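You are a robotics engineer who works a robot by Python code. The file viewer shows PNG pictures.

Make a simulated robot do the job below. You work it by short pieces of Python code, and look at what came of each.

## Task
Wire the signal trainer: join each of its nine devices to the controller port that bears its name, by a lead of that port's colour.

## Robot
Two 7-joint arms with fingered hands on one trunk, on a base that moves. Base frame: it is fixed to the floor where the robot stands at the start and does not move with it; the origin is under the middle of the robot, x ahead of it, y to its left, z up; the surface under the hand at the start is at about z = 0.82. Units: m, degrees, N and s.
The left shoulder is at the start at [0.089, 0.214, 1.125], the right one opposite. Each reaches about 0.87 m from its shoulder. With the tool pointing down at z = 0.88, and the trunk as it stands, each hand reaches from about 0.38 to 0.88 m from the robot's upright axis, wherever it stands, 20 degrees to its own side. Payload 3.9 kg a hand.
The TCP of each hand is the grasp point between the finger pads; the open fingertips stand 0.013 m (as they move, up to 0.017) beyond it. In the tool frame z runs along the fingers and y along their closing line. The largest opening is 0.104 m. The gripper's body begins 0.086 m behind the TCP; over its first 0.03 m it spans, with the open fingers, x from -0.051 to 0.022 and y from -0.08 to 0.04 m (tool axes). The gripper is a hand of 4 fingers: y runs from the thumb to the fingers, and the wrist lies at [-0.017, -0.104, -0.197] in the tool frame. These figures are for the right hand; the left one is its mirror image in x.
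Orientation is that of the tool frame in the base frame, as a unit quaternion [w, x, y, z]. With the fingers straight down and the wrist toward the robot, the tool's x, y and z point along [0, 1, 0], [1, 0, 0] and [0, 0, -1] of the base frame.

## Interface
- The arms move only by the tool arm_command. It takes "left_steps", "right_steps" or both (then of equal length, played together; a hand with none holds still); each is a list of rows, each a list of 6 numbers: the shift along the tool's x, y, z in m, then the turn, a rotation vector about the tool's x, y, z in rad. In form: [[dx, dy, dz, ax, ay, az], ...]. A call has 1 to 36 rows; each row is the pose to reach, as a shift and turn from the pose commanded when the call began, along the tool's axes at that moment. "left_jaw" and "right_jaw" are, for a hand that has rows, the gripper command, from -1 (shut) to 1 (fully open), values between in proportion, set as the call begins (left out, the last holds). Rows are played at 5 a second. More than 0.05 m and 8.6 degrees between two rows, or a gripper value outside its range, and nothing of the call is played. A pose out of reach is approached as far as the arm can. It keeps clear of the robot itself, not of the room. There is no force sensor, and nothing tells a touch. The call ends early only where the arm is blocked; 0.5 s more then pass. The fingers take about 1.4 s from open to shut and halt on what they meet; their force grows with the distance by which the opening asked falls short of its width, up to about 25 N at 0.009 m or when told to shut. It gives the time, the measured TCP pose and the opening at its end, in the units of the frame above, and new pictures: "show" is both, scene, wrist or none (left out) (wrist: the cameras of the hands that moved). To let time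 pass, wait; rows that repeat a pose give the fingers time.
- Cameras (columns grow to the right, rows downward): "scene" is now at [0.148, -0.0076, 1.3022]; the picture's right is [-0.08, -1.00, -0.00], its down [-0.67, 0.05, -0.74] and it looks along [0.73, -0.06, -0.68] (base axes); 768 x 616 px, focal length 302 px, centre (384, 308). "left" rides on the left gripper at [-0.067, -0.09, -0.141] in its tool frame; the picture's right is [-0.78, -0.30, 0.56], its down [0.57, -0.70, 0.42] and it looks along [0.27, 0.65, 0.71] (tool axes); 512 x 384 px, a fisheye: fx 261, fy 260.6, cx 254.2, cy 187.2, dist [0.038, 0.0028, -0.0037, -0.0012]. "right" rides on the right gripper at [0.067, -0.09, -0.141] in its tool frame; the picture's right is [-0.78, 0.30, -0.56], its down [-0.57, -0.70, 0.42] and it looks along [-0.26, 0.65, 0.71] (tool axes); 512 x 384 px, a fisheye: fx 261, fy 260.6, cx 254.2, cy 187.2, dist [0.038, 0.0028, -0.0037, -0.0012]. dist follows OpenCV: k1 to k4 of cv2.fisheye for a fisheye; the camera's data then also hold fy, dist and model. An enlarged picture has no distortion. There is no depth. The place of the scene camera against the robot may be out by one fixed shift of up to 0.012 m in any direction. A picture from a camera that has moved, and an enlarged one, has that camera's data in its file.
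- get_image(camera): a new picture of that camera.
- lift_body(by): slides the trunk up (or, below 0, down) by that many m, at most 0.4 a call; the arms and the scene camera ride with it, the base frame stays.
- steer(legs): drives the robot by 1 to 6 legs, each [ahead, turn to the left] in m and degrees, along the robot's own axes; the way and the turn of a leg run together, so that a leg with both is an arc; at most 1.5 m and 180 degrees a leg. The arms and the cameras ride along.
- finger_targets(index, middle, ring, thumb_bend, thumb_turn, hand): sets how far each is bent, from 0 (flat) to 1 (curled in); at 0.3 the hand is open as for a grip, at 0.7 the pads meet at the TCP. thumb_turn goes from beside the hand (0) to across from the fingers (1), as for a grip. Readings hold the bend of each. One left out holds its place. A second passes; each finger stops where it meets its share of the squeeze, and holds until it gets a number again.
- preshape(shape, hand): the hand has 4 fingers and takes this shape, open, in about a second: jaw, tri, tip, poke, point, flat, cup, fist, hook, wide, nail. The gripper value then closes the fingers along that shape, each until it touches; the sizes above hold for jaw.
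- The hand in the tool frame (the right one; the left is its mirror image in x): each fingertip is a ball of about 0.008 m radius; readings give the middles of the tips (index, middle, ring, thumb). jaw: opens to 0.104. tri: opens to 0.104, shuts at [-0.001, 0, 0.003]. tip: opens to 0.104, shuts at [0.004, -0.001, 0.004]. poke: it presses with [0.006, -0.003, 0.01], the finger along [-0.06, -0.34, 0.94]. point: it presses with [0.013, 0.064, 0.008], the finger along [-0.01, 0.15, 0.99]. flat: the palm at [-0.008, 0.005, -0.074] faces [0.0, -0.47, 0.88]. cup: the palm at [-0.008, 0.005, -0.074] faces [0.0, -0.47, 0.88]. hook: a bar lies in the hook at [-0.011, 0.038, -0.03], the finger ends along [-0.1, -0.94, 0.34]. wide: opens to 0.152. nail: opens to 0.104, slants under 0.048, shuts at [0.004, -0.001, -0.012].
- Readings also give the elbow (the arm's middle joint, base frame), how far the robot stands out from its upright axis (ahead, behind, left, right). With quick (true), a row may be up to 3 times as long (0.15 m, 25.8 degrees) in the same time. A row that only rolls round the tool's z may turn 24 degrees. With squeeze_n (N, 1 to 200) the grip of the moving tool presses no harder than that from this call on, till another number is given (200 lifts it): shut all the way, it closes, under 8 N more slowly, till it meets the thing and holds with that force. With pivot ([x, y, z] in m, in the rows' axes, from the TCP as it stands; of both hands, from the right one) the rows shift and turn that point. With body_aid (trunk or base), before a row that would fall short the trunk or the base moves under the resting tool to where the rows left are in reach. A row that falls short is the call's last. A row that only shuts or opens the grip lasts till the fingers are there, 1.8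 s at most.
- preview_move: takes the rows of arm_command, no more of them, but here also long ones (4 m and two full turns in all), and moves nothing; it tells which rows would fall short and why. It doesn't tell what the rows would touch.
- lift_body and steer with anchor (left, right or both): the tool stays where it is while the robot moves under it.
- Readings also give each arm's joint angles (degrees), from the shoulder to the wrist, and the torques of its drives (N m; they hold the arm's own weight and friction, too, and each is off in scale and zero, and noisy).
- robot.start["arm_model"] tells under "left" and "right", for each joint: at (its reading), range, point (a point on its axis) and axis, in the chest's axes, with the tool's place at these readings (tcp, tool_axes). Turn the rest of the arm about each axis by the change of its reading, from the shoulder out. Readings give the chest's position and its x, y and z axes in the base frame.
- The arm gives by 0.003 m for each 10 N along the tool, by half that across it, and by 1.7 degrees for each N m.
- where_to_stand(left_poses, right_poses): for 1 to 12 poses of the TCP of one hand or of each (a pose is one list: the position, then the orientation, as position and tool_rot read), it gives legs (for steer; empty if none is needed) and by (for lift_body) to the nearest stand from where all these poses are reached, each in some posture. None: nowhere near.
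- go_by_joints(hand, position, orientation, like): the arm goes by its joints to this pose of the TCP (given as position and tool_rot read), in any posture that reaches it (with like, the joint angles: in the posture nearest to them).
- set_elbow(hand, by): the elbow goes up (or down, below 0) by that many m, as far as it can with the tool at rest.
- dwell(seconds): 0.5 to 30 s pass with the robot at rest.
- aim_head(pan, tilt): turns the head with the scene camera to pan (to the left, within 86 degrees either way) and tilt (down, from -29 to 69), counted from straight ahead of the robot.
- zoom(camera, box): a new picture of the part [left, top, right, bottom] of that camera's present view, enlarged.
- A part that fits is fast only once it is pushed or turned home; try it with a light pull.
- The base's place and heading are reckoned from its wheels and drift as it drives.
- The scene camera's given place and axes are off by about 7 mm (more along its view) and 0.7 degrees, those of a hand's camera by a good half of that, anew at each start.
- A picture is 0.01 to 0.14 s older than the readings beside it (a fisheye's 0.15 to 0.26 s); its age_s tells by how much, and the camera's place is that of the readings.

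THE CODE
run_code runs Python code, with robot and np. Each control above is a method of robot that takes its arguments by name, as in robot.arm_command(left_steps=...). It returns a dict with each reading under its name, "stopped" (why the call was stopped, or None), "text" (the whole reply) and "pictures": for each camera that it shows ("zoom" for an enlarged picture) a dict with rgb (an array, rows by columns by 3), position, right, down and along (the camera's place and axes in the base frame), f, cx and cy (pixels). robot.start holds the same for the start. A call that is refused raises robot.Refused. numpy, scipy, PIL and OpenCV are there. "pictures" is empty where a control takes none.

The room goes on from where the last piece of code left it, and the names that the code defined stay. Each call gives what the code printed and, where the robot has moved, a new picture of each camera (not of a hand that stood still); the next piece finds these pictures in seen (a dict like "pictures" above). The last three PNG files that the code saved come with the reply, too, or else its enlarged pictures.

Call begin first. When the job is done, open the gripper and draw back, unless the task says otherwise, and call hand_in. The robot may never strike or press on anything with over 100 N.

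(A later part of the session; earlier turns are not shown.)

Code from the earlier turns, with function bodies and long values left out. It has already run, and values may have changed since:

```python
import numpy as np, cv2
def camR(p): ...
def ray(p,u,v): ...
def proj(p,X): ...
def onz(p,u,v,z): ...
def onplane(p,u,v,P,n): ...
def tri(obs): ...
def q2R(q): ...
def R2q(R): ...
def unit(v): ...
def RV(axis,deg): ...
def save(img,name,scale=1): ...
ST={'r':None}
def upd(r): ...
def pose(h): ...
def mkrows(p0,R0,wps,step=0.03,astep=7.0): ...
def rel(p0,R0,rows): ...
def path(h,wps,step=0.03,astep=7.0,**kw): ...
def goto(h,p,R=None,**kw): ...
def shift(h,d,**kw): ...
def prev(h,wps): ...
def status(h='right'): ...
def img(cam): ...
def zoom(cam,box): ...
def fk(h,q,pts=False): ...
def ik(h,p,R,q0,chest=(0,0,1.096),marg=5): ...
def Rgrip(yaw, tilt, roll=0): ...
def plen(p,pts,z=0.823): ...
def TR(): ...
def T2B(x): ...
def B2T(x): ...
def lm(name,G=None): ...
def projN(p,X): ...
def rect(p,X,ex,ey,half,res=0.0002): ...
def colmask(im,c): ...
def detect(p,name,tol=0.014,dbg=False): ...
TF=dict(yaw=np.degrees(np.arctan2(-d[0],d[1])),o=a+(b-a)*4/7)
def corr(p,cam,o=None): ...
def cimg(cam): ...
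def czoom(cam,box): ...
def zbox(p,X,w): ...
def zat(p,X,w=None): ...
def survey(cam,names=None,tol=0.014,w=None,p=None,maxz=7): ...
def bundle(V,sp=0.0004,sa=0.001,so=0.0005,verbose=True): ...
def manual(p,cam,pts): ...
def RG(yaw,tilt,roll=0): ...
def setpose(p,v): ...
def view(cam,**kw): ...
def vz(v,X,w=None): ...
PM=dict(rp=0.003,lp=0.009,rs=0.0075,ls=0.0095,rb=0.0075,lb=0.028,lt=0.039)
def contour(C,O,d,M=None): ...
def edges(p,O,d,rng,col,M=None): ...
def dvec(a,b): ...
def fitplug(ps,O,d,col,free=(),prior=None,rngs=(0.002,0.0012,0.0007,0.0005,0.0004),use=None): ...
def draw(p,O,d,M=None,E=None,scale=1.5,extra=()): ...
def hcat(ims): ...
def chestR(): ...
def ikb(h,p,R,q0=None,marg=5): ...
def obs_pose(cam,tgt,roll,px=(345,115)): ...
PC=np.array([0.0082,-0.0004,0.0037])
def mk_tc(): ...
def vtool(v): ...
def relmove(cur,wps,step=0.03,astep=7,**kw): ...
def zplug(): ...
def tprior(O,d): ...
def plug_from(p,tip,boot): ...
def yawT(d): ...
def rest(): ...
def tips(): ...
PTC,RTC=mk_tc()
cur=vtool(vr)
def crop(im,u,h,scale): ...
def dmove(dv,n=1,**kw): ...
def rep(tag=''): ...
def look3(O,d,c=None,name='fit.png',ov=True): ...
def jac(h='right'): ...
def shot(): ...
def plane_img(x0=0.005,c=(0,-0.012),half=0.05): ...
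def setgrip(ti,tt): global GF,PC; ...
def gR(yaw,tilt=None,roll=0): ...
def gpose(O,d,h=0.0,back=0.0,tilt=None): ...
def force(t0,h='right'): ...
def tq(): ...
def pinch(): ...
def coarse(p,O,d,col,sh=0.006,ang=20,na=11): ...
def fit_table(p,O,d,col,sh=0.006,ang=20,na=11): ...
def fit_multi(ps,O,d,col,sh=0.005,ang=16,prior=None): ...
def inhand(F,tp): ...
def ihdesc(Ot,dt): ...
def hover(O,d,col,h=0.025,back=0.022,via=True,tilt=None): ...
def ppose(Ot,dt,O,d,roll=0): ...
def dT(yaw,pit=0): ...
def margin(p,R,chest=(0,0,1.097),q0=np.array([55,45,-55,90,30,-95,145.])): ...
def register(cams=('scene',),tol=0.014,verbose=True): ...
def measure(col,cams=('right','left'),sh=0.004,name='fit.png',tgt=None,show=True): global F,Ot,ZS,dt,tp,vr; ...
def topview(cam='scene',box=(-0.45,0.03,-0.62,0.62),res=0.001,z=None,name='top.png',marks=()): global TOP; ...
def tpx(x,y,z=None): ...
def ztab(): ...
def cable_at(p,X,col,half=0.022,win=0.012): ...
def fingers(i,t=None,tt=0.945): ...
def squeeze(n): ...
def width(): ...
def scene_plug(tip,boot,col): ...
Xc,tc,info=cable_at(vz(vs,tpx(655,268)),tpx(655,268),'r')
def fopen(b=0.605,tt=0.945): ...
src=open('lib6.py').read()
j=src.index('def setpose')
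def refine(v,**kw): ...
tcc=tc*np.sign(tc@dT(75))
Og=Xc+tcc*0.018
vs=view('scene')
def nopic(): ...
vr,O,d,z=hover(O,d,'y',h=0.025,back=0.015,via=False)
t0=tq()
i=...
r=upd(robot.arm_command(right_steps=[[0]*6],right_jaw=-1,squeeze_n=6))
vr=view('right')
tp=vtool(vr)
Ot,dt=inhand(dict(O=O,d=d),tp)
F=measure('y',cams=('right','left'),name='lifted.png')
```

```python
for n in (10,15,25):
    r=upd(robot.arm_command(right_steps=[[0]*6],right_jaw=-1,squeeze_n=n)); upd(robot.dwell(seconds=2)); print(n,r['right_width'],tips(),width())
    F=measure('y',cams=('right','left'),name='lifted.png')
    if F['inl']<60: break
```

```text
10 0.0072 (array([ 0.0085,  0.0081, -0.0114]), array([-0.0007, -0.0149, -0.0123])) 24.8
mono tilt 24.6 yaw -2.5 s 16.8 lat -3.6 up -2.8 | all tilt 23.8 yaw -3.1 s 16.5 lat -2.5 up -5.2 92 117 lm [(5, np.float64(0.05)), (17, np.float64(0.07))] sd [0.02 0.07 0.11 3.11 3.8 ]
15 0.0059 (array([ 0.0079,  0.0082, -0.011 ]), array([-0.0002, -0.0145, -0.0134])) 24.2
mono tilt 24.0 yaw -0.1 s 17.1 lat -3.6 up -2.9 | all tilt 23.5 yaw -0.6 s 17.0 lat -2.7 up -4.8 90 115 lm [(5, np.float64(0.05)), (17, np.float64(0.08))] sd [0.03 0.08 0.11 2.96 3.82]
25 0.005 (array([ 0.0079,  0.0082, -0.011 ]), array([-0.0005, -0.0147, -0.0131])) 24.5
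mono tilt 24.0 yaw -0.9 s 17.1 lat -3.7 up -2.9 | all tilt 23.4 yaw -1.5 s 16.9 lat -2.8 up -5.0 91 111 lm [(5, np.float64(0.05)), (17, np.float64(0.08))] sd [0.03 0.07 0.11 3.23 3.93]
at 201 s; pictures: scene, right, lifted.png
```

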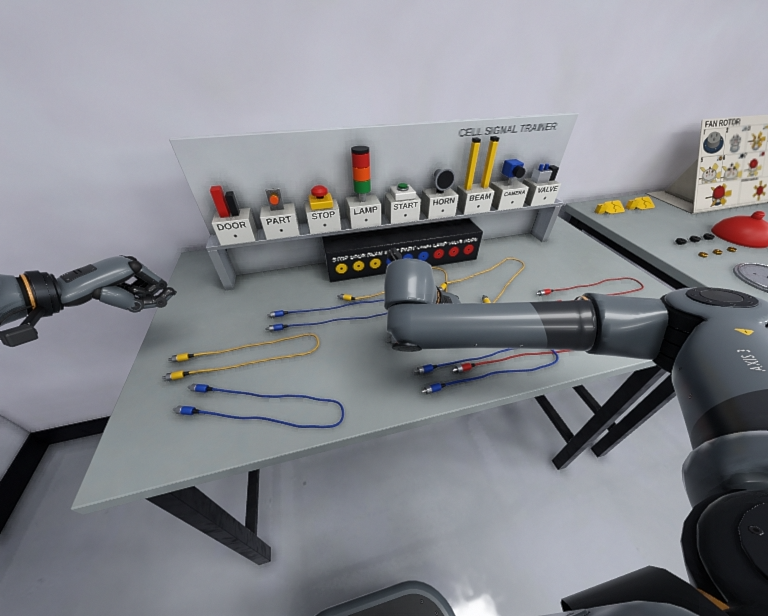

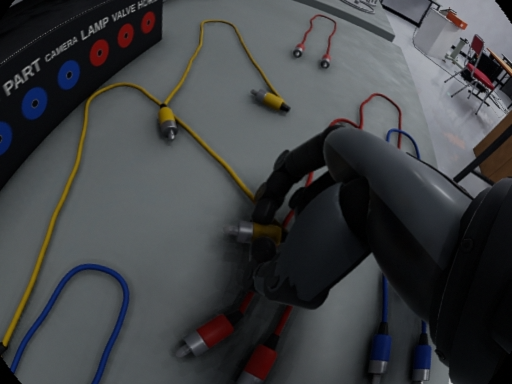

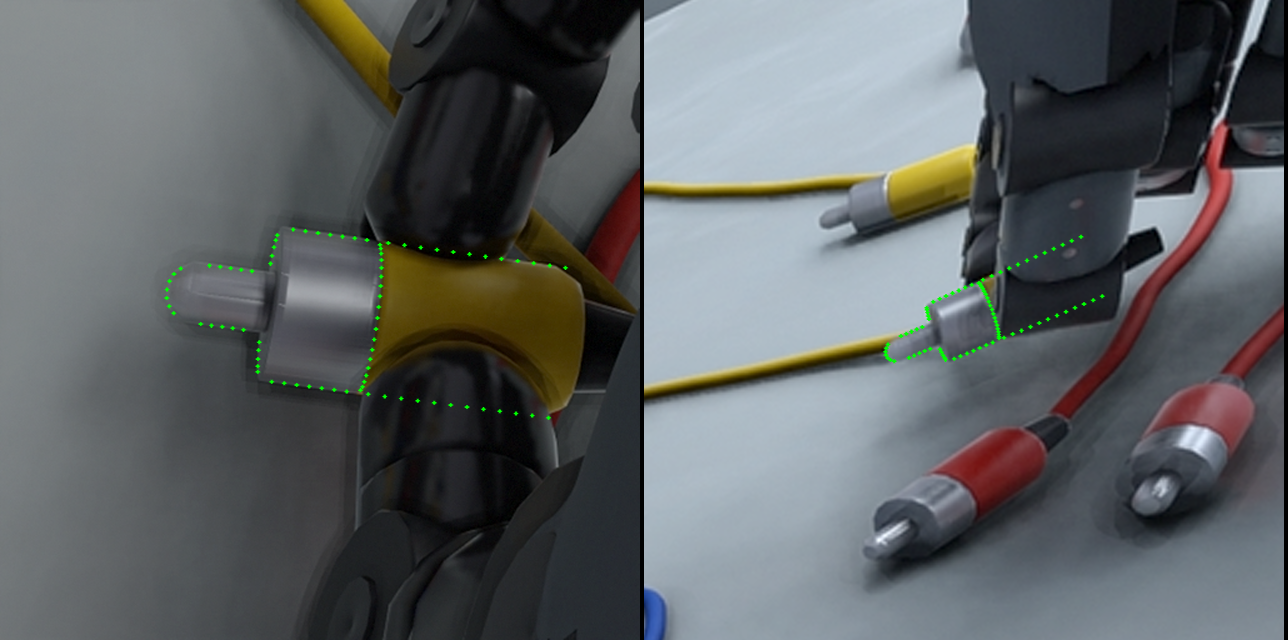

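```python
vs=view('scene'); vl=view('left'); vr=view('right'); Cp=vr['P']; Rc=vr['R']
ims=[]
for v in (vs,vl):
    if not (0<proj(v['pic'],Cp)[1]<v['pic']['rgb'].shape[0]): print('out of view',v['cam']); continue
    z=vz(v,Cp); im=draw(z,None,None,scale=1)
    for k,c in enumerate([(255,0,0),(0,255,0),(0,0,255)]):
        for s in (-0.03,-0.02,-0.01,0,0.01,0.02):
            u=proj(z,Cp+Rc[:,k]*s); cv2.circle(im,(int(u[0]),int(u[1])),4 if s>0 else 2,c,-1)
    ims.append(im)
save(hcat(ims),'cam.png')
# side elevation of the trainer's front plane
z=czoom('scene',[190,120,580,300]); z=setpose(z,vs)
g=np.arange(0.5,-0.5,-0.0008); hh=np.arange(1.22,0.81,-0.0008); Vv,Hh=np.meshgrid(g,hh); X=np.stack([np.full_like(Vv,0.035),Vv,Hh],-1)@TR().T+TF['o']; uv=(projN(z,X)-0.5).astype(np.float32)
im=cv2.remap(z['rgb'],uv[...,0],uv[...,1],cv2.INTER_LINEAR)
for h in (0.9,0.95,1.0,1.05,1.1,1.15): k=int((1.22-h)/0.0008); cv2.line(im,(0,k),(1250,k),(0,200,255),1); cv2.putText(im,str(h),(0,k),0,0.5,(255,0,255),1)
save(im,'elev.png')
for roll in (0,15,25):
    p,R=ppose(Ot,dt,T2B(lm('p:STOP')),dT(0),roll); print(roll,'cam',B2T(p+R@PTC),'wrist',B2T(p+R@[-0.017,-0.104,-0.197]),ikb('right',p,R,marg=1)[:3])
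```

```text
0 cam [0.0135 0.2468 1.0149] wrist [-0.0817  0.2817  1.035 ] (array([  91.11  ,   -0.3852, -111.1729,   20.837 ,   88.9071,  -86.1786,  153.706 ]), np.float64(0.011867610504441796), np.float64(1.6405196936495625))
15 cam [0.0135 0.2041 1.0279] wrist [-0.0817  0.2326  1.0564] (array([ 88.1448,   6.2721, -87.6576,  24.2775,  77.7475, -84.375 , 151.7832]), np.float64(5.92346352571453e-05), np.float64(0.008524905639658714))
25 cam [0.0135 0.1743 1.0303] wrist [-0.0817  0.1974  1.0632] (array([ 78.8122,  14.189 , -60.7638,  38.5024,  58.4089, -88.0485, 153.0216]), np.float64(8.37912718110287e-06), np.float64(0.0011450931926690919))
at 201 s; pictures: cam.png, elev.png
```

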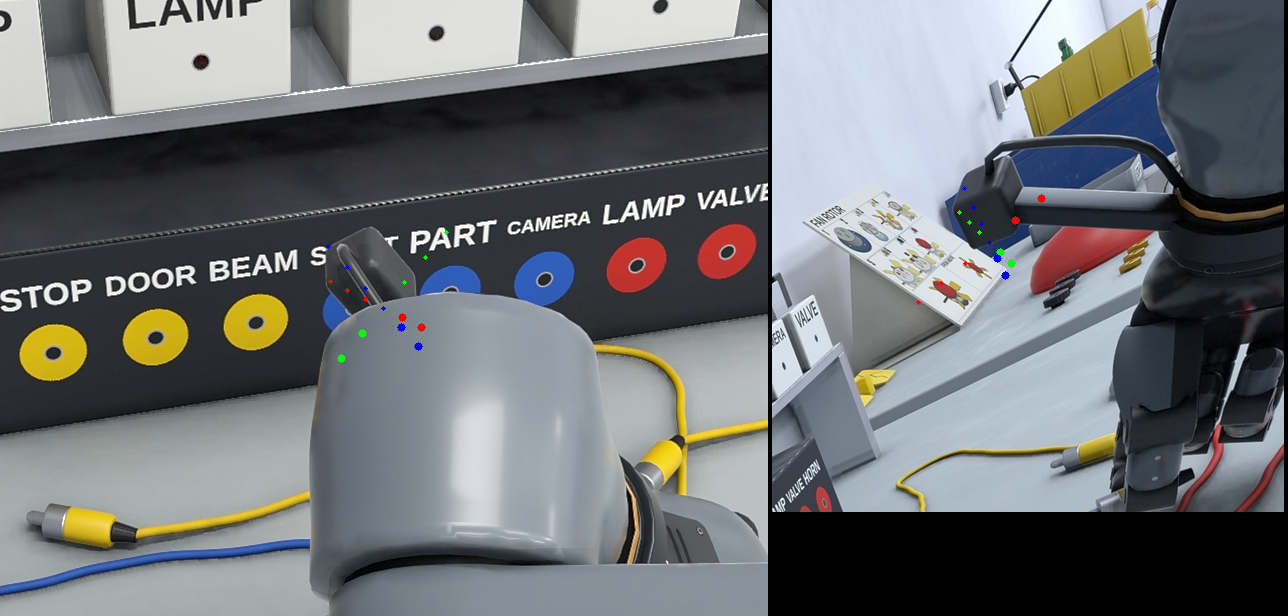

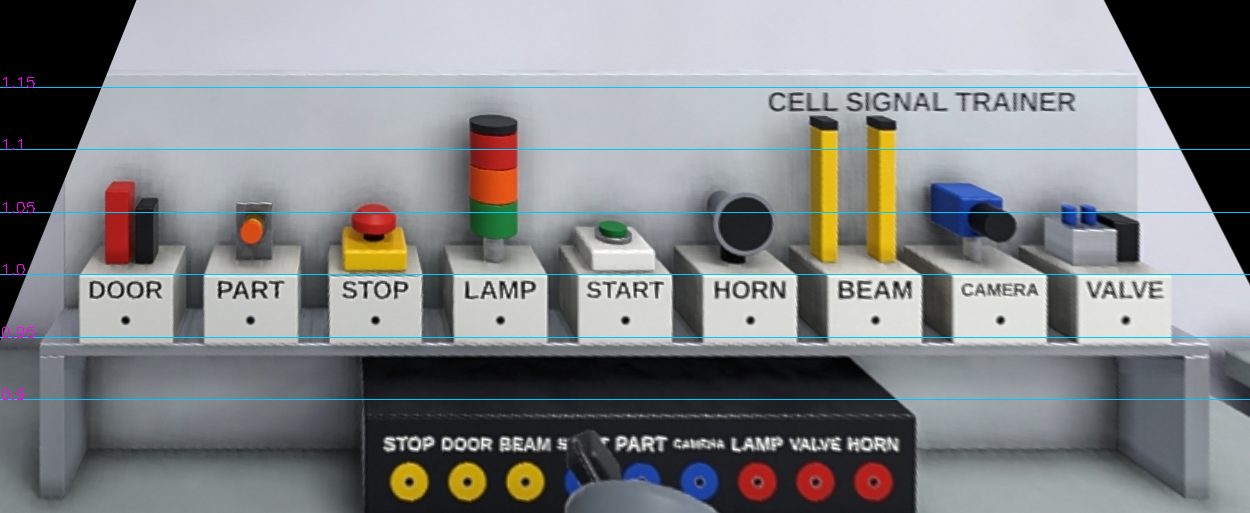

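```python
F=measure('y',cams=('right',),show=False); ROLL=25
wps=[ppose(Ot,dt,T2B((-0.19,0.02,0.885)),dT(25),10),ppose(Ot,dt,T2B((-0.09,0.12,0.885)),dT(25),ROLL),ppose(Ot,dt,T2B((-0.035,0.176,0.862)),dT(0),ROLL)]
t=prev('right',wps); print(t)
if t.startswith('every'):
    r=path('right',wps,step=0.015,astep=5); rest(); status(); print(tips(),width())
    F=measure('y',tgt='p:STOP')
```

```text
mono tilt 24.0 yaw -1.0 s 17.1 lat -3.7 up -3.0 | all tilt 24.0 yaw -1.0 s 17.1 lat -3.7 up -3.0 54 64 lm [(5, np.float64(0.05))] sd [0.08 0.22 0.49 3.8  4.73]
every row is in reach
right fingertips at the last pose, as now bent (base frame): [[0.845, -0.076, 0.859], [0.813, -0.068, 0.898], [0.796, -0.056, 0.901], [0.849, -0.054, 0.87]]
right p [0.8478, -0.0604, 0.8514] q [-0.203, 0.907, -0.306, 0.205] w 0.0045 J [73.3, 26.5, -63.6, 63.9, 60.2, -92.0, 164.4] elbow [0.4509, -0.1308, 1.0574] chest [0.1706, 0.2226, 1.1019]
(array([ 0.0079,  0.0082, -0.011 ]), array([-0.0003, -0.0139, -0.0116])) 23.6
mono tilt 22.5 yaw -0.8 s 17.2 lat -3.3 up -3.7 | all tilt 22.1 yaw -1.1 s 17.0 lat -2.8 up -4.9 102 117 lm [(6, np.float64(0.16)), (6, np.float64(0.12))] sd [0.02 0.05 0.07 2.72 3.21]
 tip-hole mm [-26.6   -1.05   1.56] face [-35.99  -0.94   1.2 ] dir (-0.7, 2.2)
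at 206 s; pictures: scene, right, fit.png
```

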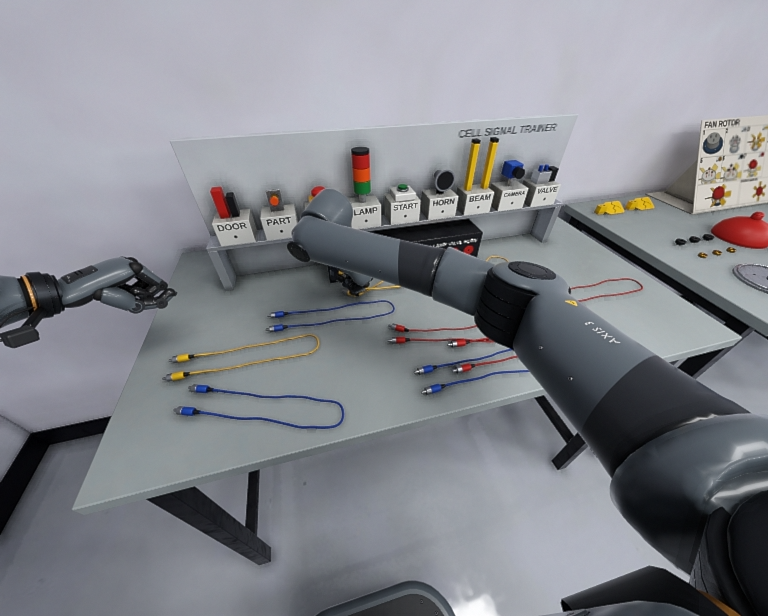

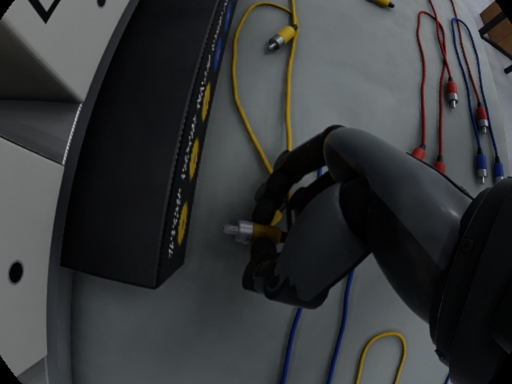

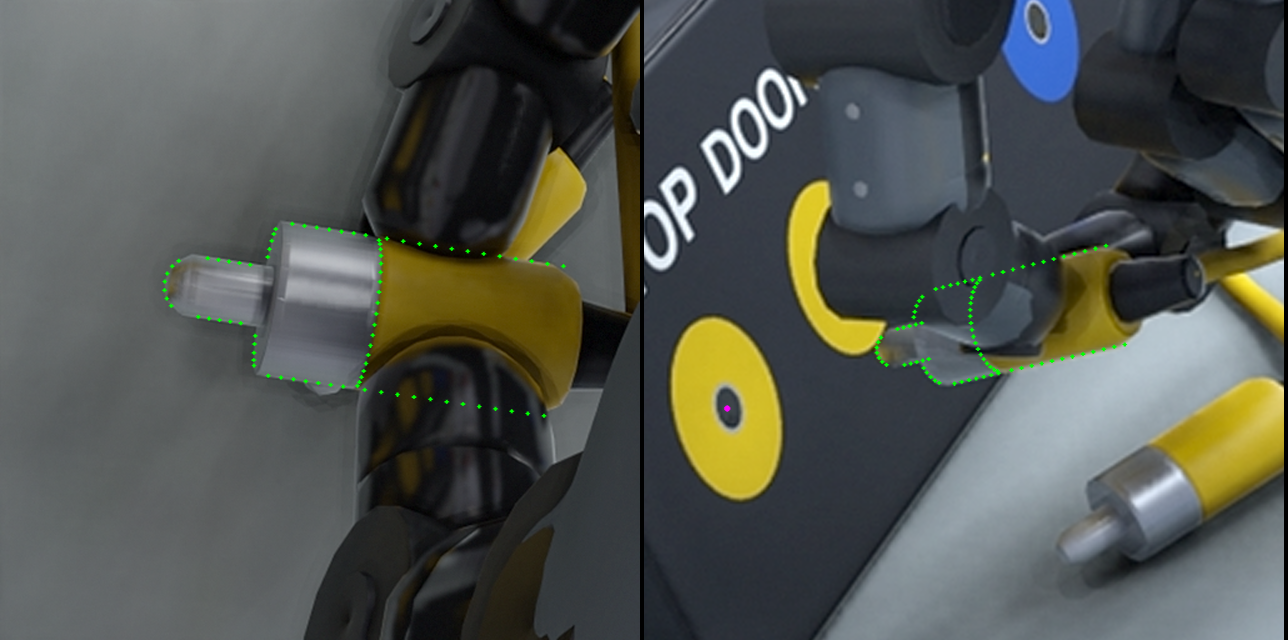

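```python
def align(tgt,gap,roll=None,step=0.008,off=(0,0)):
    O=T2B(lm(tgt)+np.array([-PM['lp']-gap,off[0],off[1]])); return relmove(tp,[ppose(Ot,dt,O,dT(0),ROLL if roll is None else roll)],step=step,astep=3)
align('p:STOP',0.003); rest(); status(); F=measure('y',tgt='p:STOP')
```

```text
right p [0.8719, -0.0668, 0.8506] q [-0.209, 0.909, -0.309, 0.186] w 0.0045 J [77.9, 19.3, -64.1, 46.9, 62.8, -89.4, 156.1] elbow [0.4697, -0.0926, 1.0679] chest [0.1707, 0.2227, 1.1019]
mono tilt 22.1 yaw -6.4 s 16.7 lat -3.2 up -4.3 | all tilt 22.2 yaw -6.4 s 16.7 lat -3.3 up -4.3 81 113 lm [(1, np.float64(0.01)), (8, np.float64(0.11))] sd [0.03 0.03 0.08 2.27 4.01]
 tip-hole mm [-3.14  1.75  0.2 ] face [-12.5    1.01  -0.16] dir (4.5, 2.2)
at 208 s; pictures: scene, right, fit.png
```

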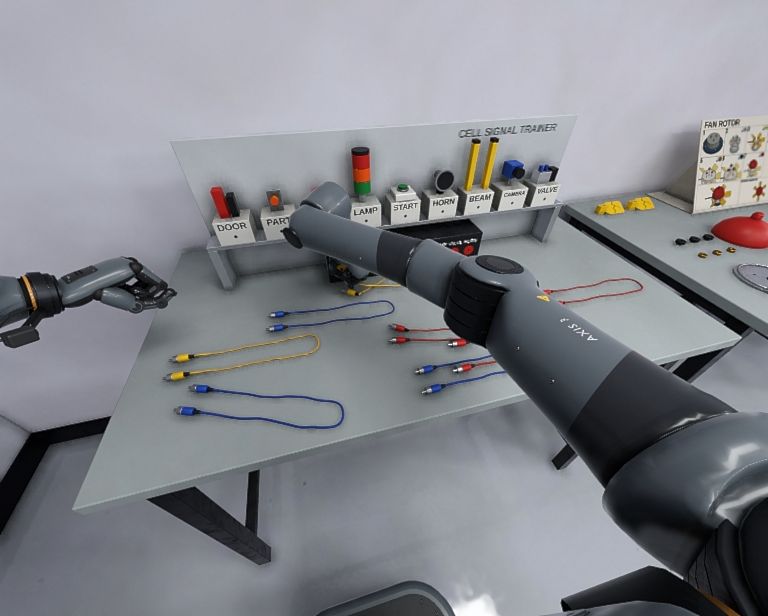

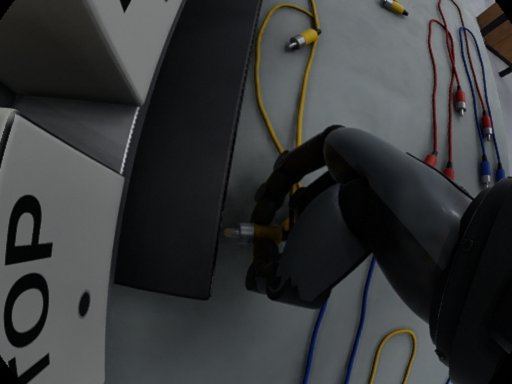

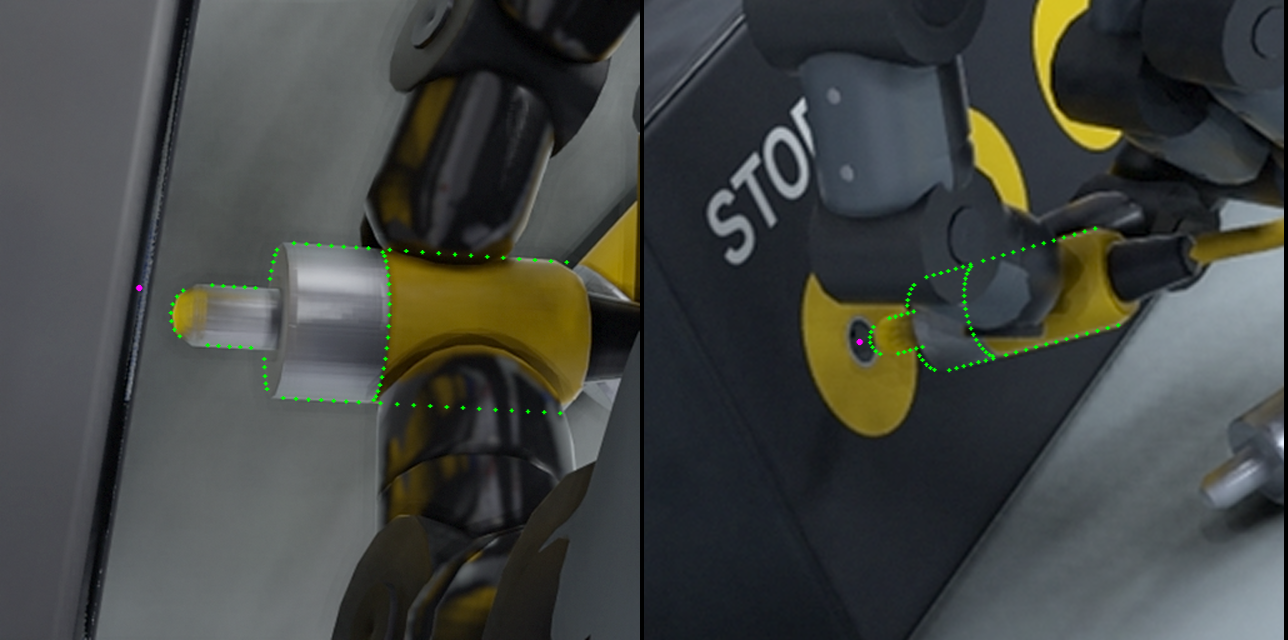

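```python
align('p:STOP',0.002); rest(); F=measure('y',tgt='p:STOP',name='a.png')
e=B2T(F['O']+F['d']*PM['lp'])-lm('p:STOP')
if np.hypot(e[1],e[2])<0.0012:
    dmove(TR()@np.array([0,-e[1],-e[2]])); rest(); t0=tq(); p0=pinch()
    for i in range(4):
        dmove(dT(0)*0.002); f=TR().T@force(t0); print(((pinch()-p0)*1000).round(1),f.round(1),tips())
        if f[0]>6: break
    rest(); F=measure('y',tgt='p:STOP',name='b.png')
```

```text
mono tilt 22.2 yaw -6.5 s 16.7 lat -3.3 up -4.3 | all tilt 21.6 yaw -6.9 s 16.5 lat -2.8 up -5.4 87 113 lm [(1, np.float64(0.02)), (8, np.float64(0.07))] sd [0.02 0.03 0.08 2.51 3.65]
 tip-hole mm [-2.34 -0.33  0.21] face [-11.74  -0.41   0.1 ] dir (0.5, 0.7)
[ 1.   0.6 -0.8] [ 0.3  0.1 -0.1] (array([ 0.0079,  0.0082, -0.011 ]), array([-0.0013, -0.0139, -0.0129]))
[ 3.2  0.7 -0.4] [ 1.1 -0.1  0.4] (array([ 0.0079,  0.0082, -0.011 ]), array([-0.0013, -0.0139, -0.0129]))
[ 4.7  1.9 -0.7] [ 2.4 -0.6  0.1] (array([ 0.0079,  0.0082, -0.011 ]), array([-0.0013, -0.0139, -0.0129]))
[7.  0.7 0. ] [ 2.1 -2.2  1.8] (array([ 0.0075,  0.0066, -0.0109]), array([-0.0019, -0.0127, -0.0137]))
mono tilt 29.5 yaw -2.5 s 15.6 lat -3.9 up -3.0 | all tilt 29.7 yaw -2.5 s 15.6 lat -4.1 up -2.5 57 85 lm [(1, np.float64(0.01)), (8, np.float64(0.1))] sd [0.05 0.04 0.1  3.23 5.89]
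 tip-hole mm [ 3.27 -0.03 -0.34] face [-6.02 -0.03  1.06] dir (-0.0, -8.6)
at 213 s; pictures: scene, right, a.png, b.png
```

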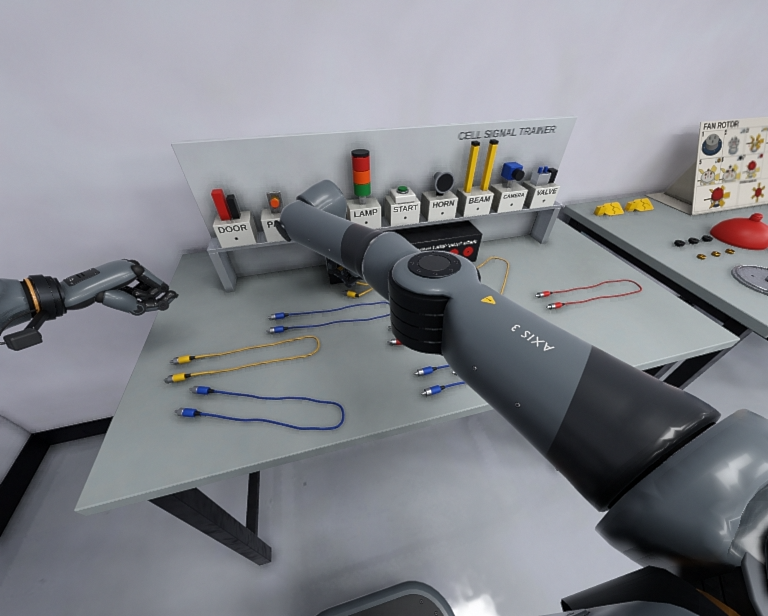

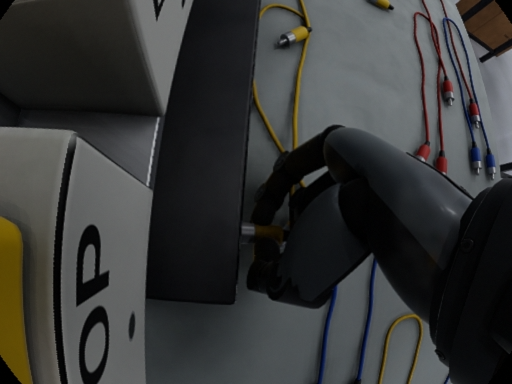

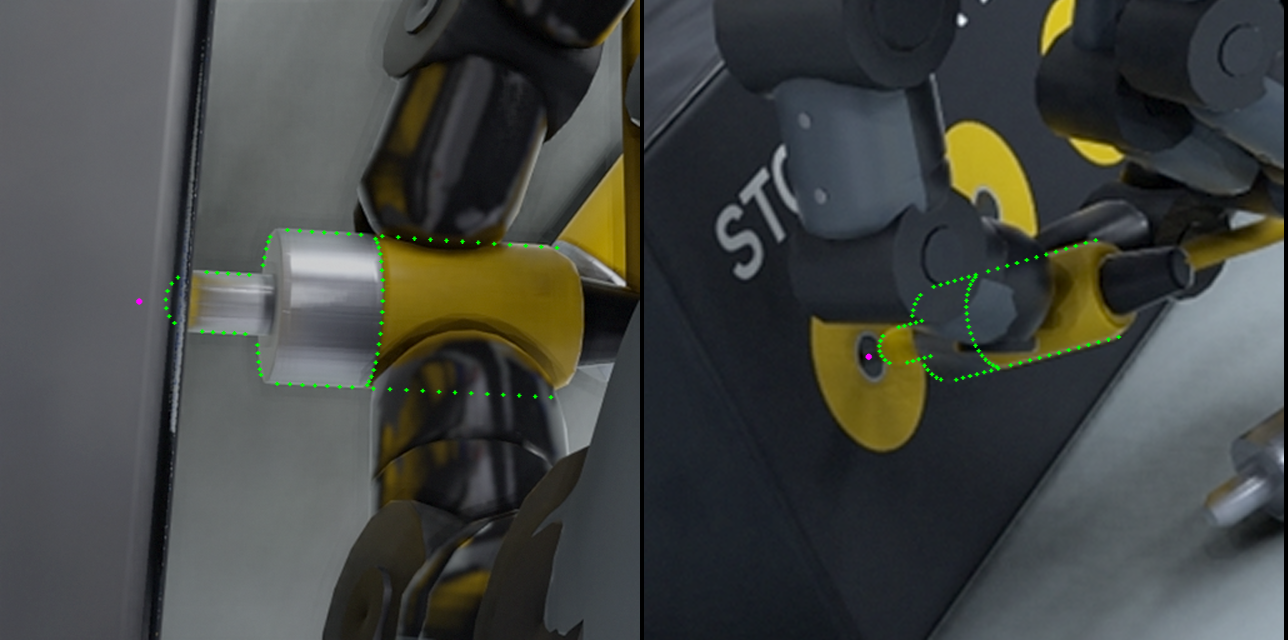

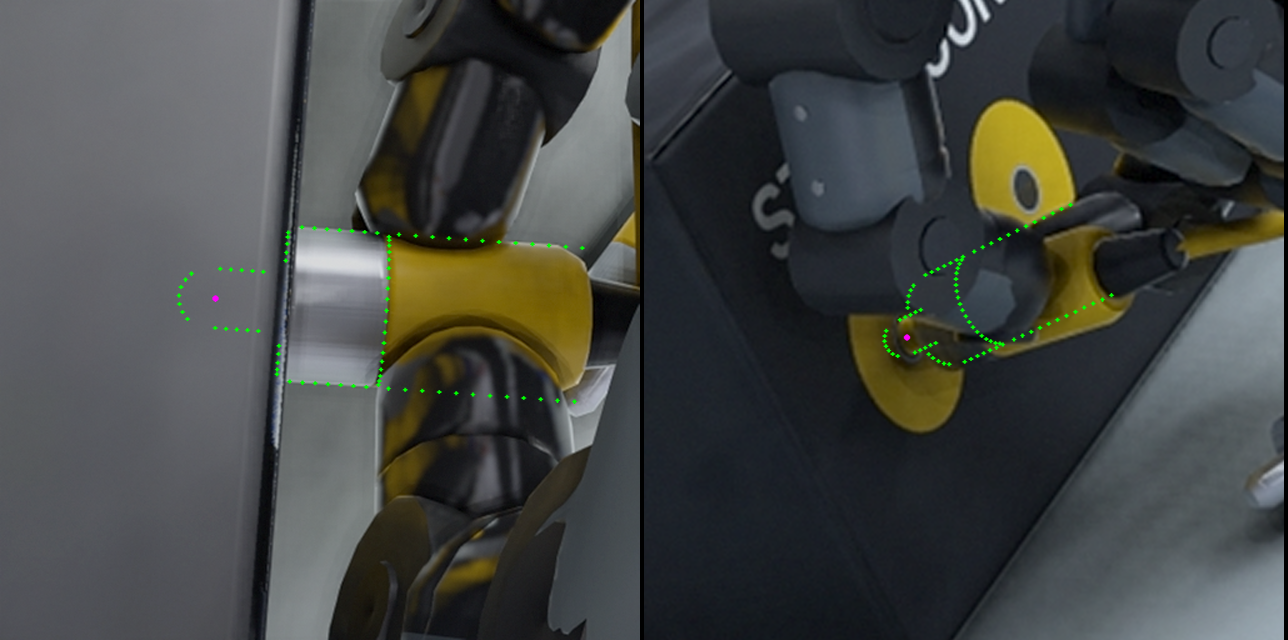

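```python
dmove([0,0,-0.001]); 
for i in range(3):
    dmove(dT(0)*0.002); f=TR().T@force(t0); print(((pinch()-p0)*1000).round(1),f.round(1),tips(),ST['r']['right_joint angles'])
    if f[0]>10: break
rest(); F=measure('y',tgt='p:STOP',name='b.png')
```

```text
[ 5.2  1.8 -2. ] [ 3.1 -4.6 -0.3] (array([ 0.0083,  0.0082, -0.0113]), array([-0.0013, -0.0146, -0.0128])) [87.3, 8.0, -83.4, 22.1, 84.2, -83.0, 151.0]
[ 5.2  1.8 -2.2] [ 1.9 -4.9 -0.8] (array([ 0.0086,  0.0076, -0.0106]), array([-0.0013, -0.0146, -0.0128])) [87.3, 8.0, -83.4, 22.2, 84.2, -83.2, 151.2]
[ 5.   1.2 -1.8] [ 0.4 -5.7  0.1] (array([ 0.0086,  0.0076, -0.0106]), array([-0.0013, -0.0146, -0.0128])) [87.4, 4.8, -83.1, 16.2, 84.3, -82.7, 148.4]
mono tilt 30.2 yaw -1.3 s 15.9 lat -5.0 up -1.9 | all tilt 29.6 yaw -1.9 s 16.0 lat -4.7 up -2.3 45 81 lm [(1, np.float64(0.01)), (8, np.float64(0.11))] sd [0.08 0.04 0.17 3.72 8.71]
 tip-hole mm [ 2.76 -0.18 -1.23] face [-6.53 -0.05  0.19] dir (-0.8, -8.7)
at 216 s; pictures: scene, b.png
```

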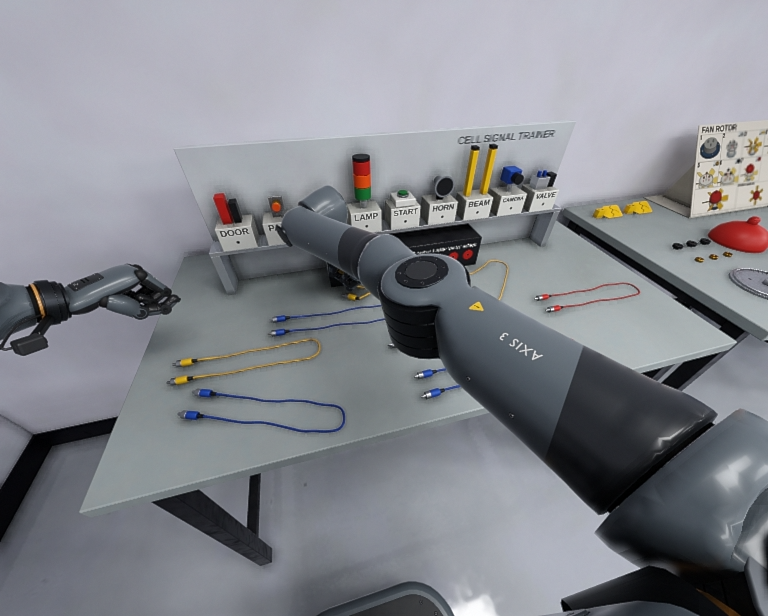

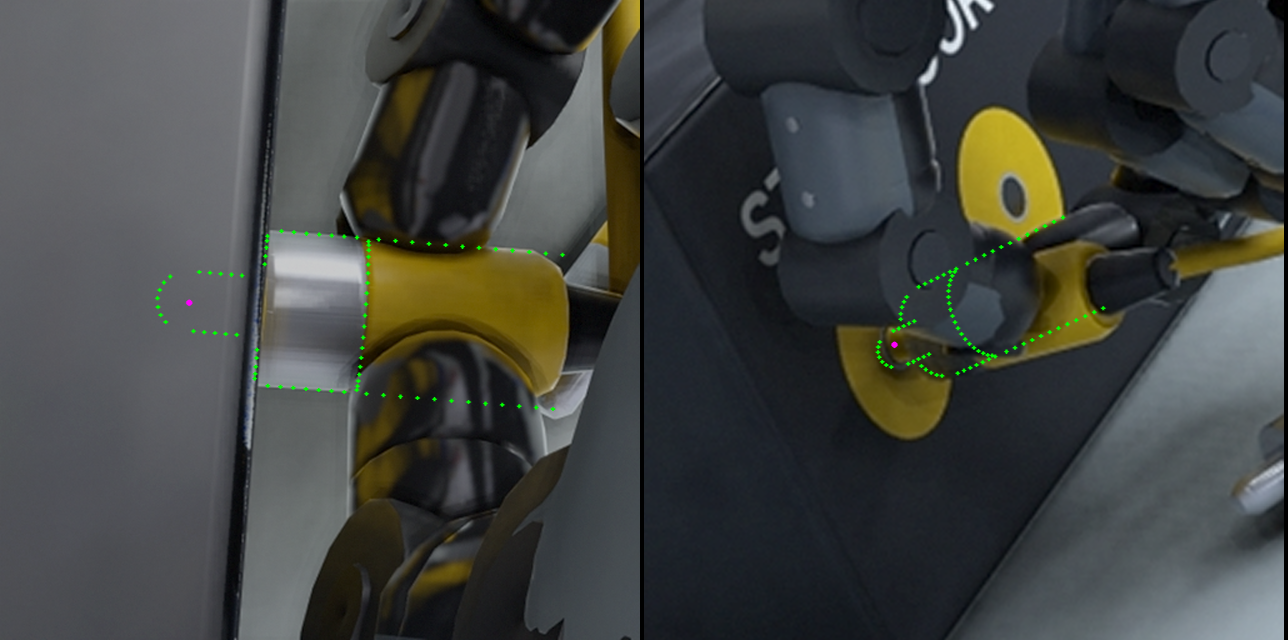

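```python
r=upd(robot.arm_command(right_steps=[[0]*6])); print(r['text'])
p,R=pose('right'); print(prev('right',[(p+dT(0)*0.01,R)])); nopic()
```

```text
time: 216.4
left_position: [0.8547, 0.2792, 0.9436]
left_tool_rot: [0.264, 0.939, 0.22, -0.002]
left_width: 0.0
left_shape: fist
left_bend: [0.99, 1.0, 1.0, 0.85, 0.84]
left_fingertips: [[-0.0078, -0.0055, -0.0553], [0.0104, -0.0072, -0.0559], [0.0297, -0.0092, -0.0612], [-0.0211, 0.0163, -0.0178]]
left_joint angles: [66.4, 86.0, -70.9, 94.1, 157.9, -31.4, -61.5]
left_joint torques: [17.35, 6.97, 11.33, 0.1, -0.04, 0.43, 0.34]
left_elbow: [0.51, 0.6202, 1.1659]
right_position: [0.8782, -0.0687, 0.8504]
right_tool_rot: [-0.197, 0.899, -0.349, 0.176]
right_width: 0.0029
right_shape: nail
right_bend: [0.75, 1.0, 1.0, 0.5, 1.0]
right_fingertips: [[0.0086, 0.0076, -0.0106], [-0.0106, -0.0011, -0.0572], [-0.0303, -0.0041, -0.0645], [-0.0013, -0.0146, -0.0128]]
right_joint angles: [87.4, 4.8, -83.2, 16.3, 84.2, -82.7, 148.4]
right_joint torques: [16.85, 5.33, 1.53, -2.82, -1.25, -0.46, 0.09]
right_elbow: [0.4849, -0.0114, 1.0987]
right joints allow a turn about the tool's z of: [0.0, 0.0]
trunk travel left (down, up): [-0.566, 0.374]
robot x, y, heading: [0.1738, 0.2217, -16.7]
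stands out: [0.816, 0.237, 0.55, 0.294]
chest position: [0.1714, 0.2242, 1.1166]
chest axes: [[0.959, -0.2833, -0.0004], [0.2833, 0.959, -0.0007], [0.0005, 0.0005, 1.0]]
head pan, tilt: [-15.0, 41.9]
right hand would fall short: row 1 (row 1: the arm is stretched; short by 0.012 m and 0.0 degrees; no clear posture reaches the last pose from here; it does with the base 0.1 m ahead and 0.0 to the left; it does with the tool turned by [21.0, -21.0, 5.0] degrees about the base axes; with body_aid the robot looks for a place from which the rows are in reach)
right fingertips at the last pose, as now bent (base frame): [[0.886, -0.086, 0.858], [0.857, -0.078, 0.899], [0.841, -0.065, 0.903], [0.891, -0.066, 0.869]]
at 216 s; pictures: scene
```

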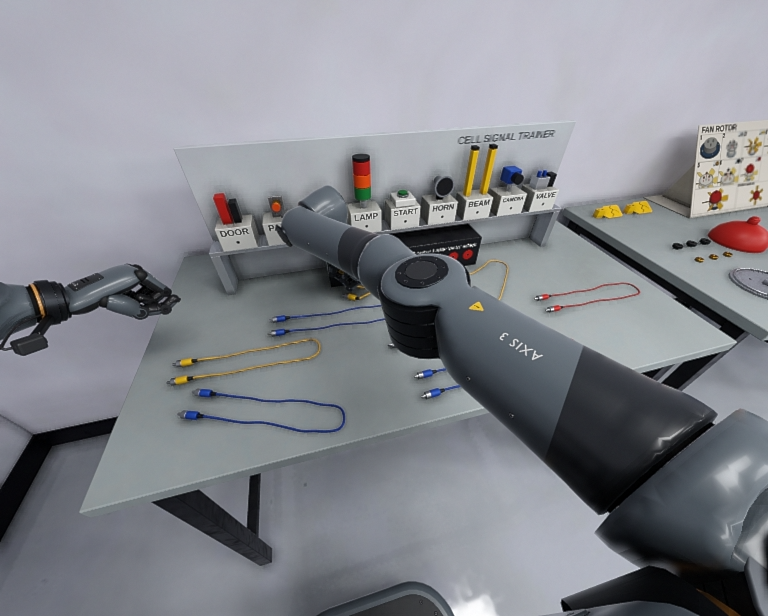

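```python
dmove(-dT(0)*0.03,5); rest(); print(pinch(),tips())
r=upd(robot.steer(legs=[[0.03,0]],anchor='right')); rest(); status(); register(('scene','left'))
Ot,dt=PC+GF@np.array([0.0145,-0.003,0.0098]),GF@np.array([0.92,-0.05,0.38]); dt=unit(dt)
F=measure('y',tgt='p:STOP')
```

```text
[-0.0483  0.1711  0.8627] (array([ 0.0086,  0.0076, -0.0106]), array([ 0.0015, -0.0147, -0.0124]))
right p [0.8529, -0.0616, 0.8502] q [-0.196, 0.899, -0.349, 0.176] w 0.0033 J [79.3, 31.2, -75.9, 68.7, 75.2, -89.6, 172.7] elbow [0.4839, -0.1495, 1.0989] chest [0.2003, 0.2137, 1.114]
reg [7, 6] [ 0.6 -0.4 -0.6] cost 2.8 robot [-0.7526  0.2592] -0.3
mono tilt 18.8 yaw -2.1 s 16.8 lat -3.8 up -4.3 | all tilt 18.4 yaw -2.5 s 16.5 lat -3.2 up -5.7 99 119 lm [(1, np.float64(0.02)), (6, np.float64(0.17))] sd [0.02 0.03 0.08 2.52 3.68]
 tip-hole mm [-23.22  -3.09   0.67] face [-32.58  -2.25   0.38] dir (-5.1, 1.8)
at 221 s; pictures: scene, right, left, fit.png
```

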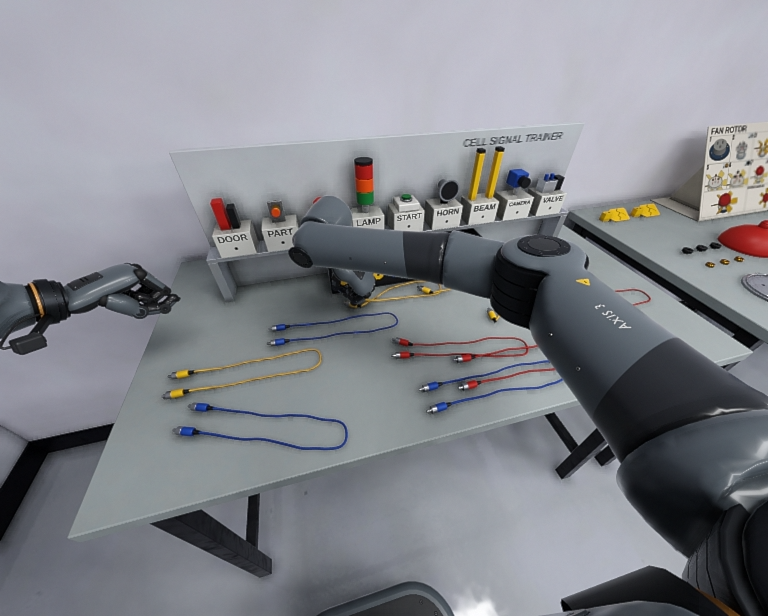

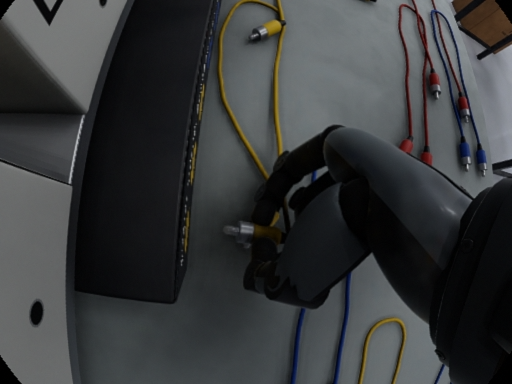

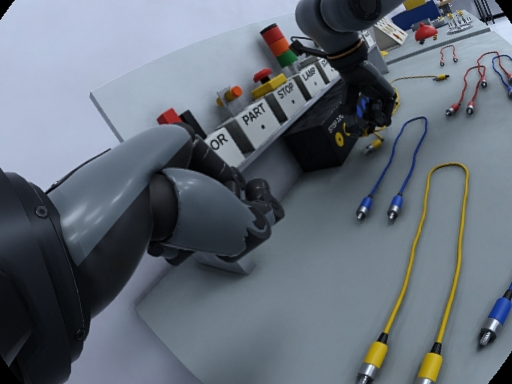

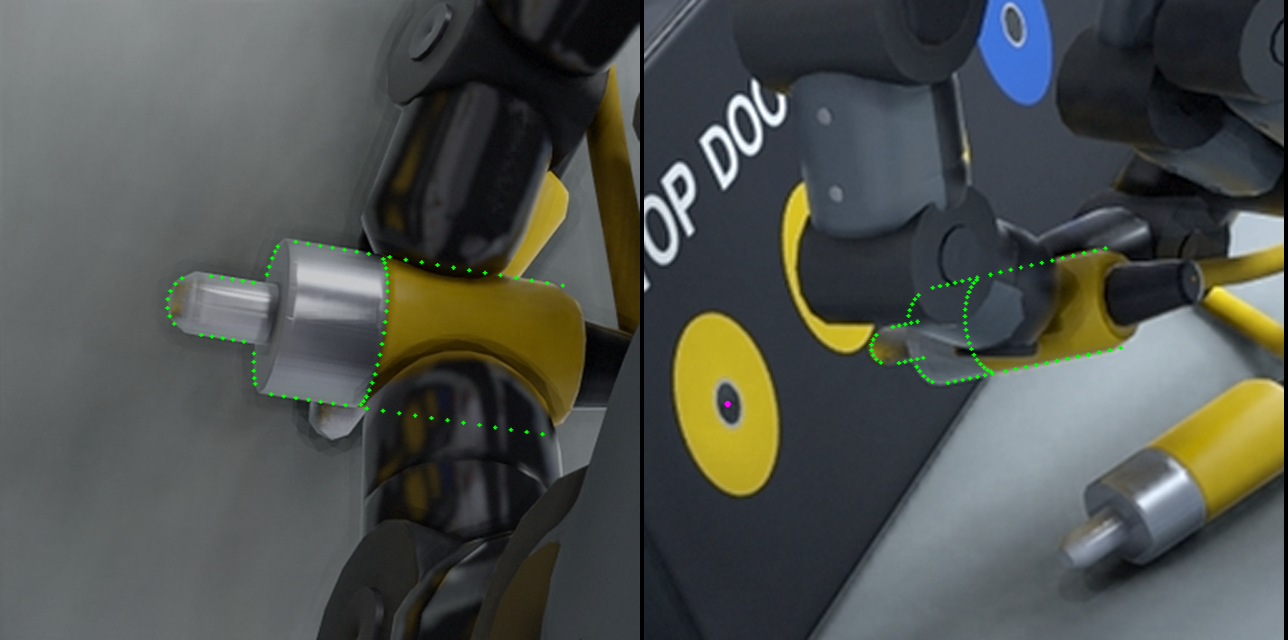

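```python
MINP=22.0
def dteff():
    g=GF.T@dt; pit=np.degrees(np.arctan2(g[2],g[0])); yw=np.arcsin(g[1]); pe=np.radians(max(pit,MINP))
    return GF@np.array([np.cos(pe)*np.cos(yw),np.sin(yw),np.sin(pe)*np.cos(yw)])
def ipose(tgt,gap,w=0.0,off=(0,0),roll=None):
    # gap: pin tip before the face; w=0: pin tip on the socket's axis, w=1: pinched point on it
    de=dteff(); sp=(PC-Ot)@dt; s=(PM['lp']-0.0015)*(1-w)+sp*w; ref=Ot+dt*s
    return ppose(ref,de,T2B(lm(tgt)+np.array([-gap-(PM['lp']-s),off[0],off[1]])),dT(0),ROLL if roll is None else roll)
def clear(tgt):
    p,R=ipose(tgt,-PM['lp'],1); print('cam at home',B2T(p+R@PTC),'ik',ikb('right',p+dT(0)*0.008,R,marg=1)[:2])
clear('p:STOP')
relmove(tp,[ipose('p:STOP',0.003)],step=0.008,astep=3); rest(); status(); F=measure('y',tgt='p:STOP')
```

```text
cam at home [0.0186 0.1733 1.0297] ik (array([ 76.5452,  21.6431, -66.116 ,  52.0002,  64.1444, -89.6883, 159.7702]), np.float64(9.429583955572229e-06))
right p [0.8728, -0.0663, 0.8497] q [-0.203, 0.907, -0.319, 0.183] w 0.0033 J [79.9, 28.4, -76.4, 62.6, 73.8, -86.7, 166.7] elbow [0.4894, -0.1404, 1.0958] chest [0.2004, 0.2137, 1.114]
mono tilt 18.6 yaw -2.0 s 16.7 lat -3.8 up -4.4 | all tilt 18.4 yaw -2.3 s 16.6 lat -3.5 up -5.1 93 110 lm [(1, np.float64(0.01)), (6, np.float64(0.13))] sd [0.02 0.03 0.07 2.37 3.46]
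 tip-hole mm [-2.5   0.01 -0.1 ] face [-11.88   0.32  -0.61] dir (-1.9, 3.1)
at 222 s; pictures: scene, right, fit.png
```

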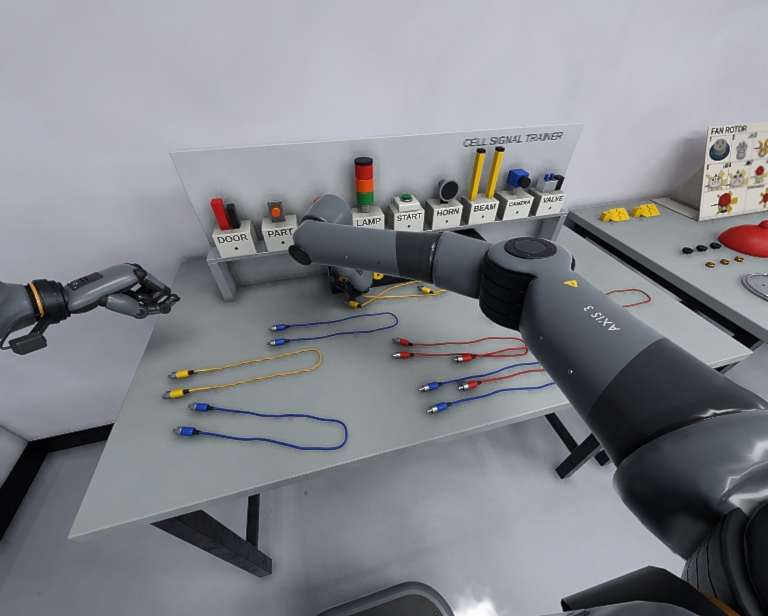

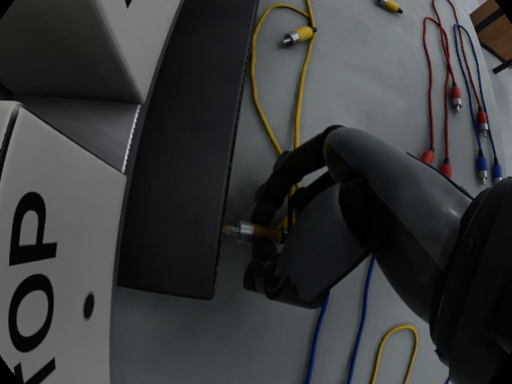

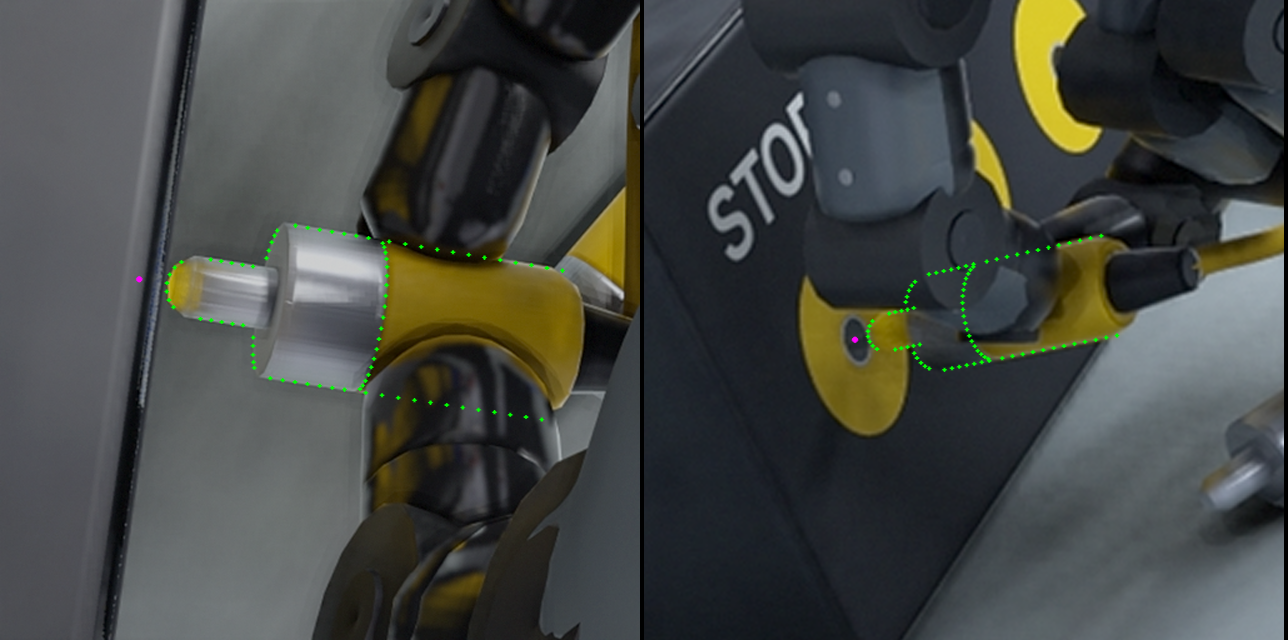

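```python
def push_steps(tgt,gaps,fmax=14):
    global cur,t0,p0
    for g in gaps:
        w=float(np.clip(-g/0.006,0,1)); nx=ipose(tgt,g,w); r=relmove(cur,[nx],step=0.003); cur=nx
        f=TR().T@force(t0); print('gap %.1f'%(g*1000),((pinch()-p0)*1000).round(1),'F',f.round(1),'w',width(),'j4',r['right_joint angles'][3],r['chest position'][2], r['stopped'] or '')
        if f[0]>fmax: break
def homeview(tgt,name='home.png'):
    vr=view('right'); vl=view('left'); O=T2B(lm(tgt)); d=dT(0); c=O-d*0.015; zr=vz(vr,c); zl=vz(vl,c)
    ex=[O-d*0.03,O-d*0.0395]
    save(hcat([draw(zr,O,d,scale=1.25,extra=ex),crop(draw(zl,O,d,scale=2.5,extra=ex),proj(zl,c),320,2.5)]),name); return zr,zl
cur=tp; t0=tq(); p0=pinch()
push_steps('p:STOP',[0.0005,-0.0015,-0.0035,-0.0055,-0.0075,-0.0095]); rest(); homeview('p:STOP');
```

```text
gap 0.5 [ 1.3 -1.   0.1] F [0.  0.7 0.6] w 23.7 j4 61.7 1.114 
gap -1.5 [ 3.1 -1.   2.1] F [1.5 0.4 0.2] w 24.0 j4 60.8 1.114 
gap -3.5 [ 3.9 -1.3  0.6] F [3.1 0.9 0.4] w 24.0 j4 60.1 1.114 
gap -5.5 [ 6.9 -1.8  1.9] F [4.5 1.  0.6] w 23.8 j4 59.5 1.114 
gap -7.5 [ 7.8 -1.4  1.5] F [4.9 1.5 1.8] w 22.9 j4 58.5 1.114 
gap -9.5 [ 8.2 -1.8  1.1] F [7.  1.9 1.7] w 22.9 j4 57.6 1.1144
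at 226 s; pictures: scene, right, home.png
```

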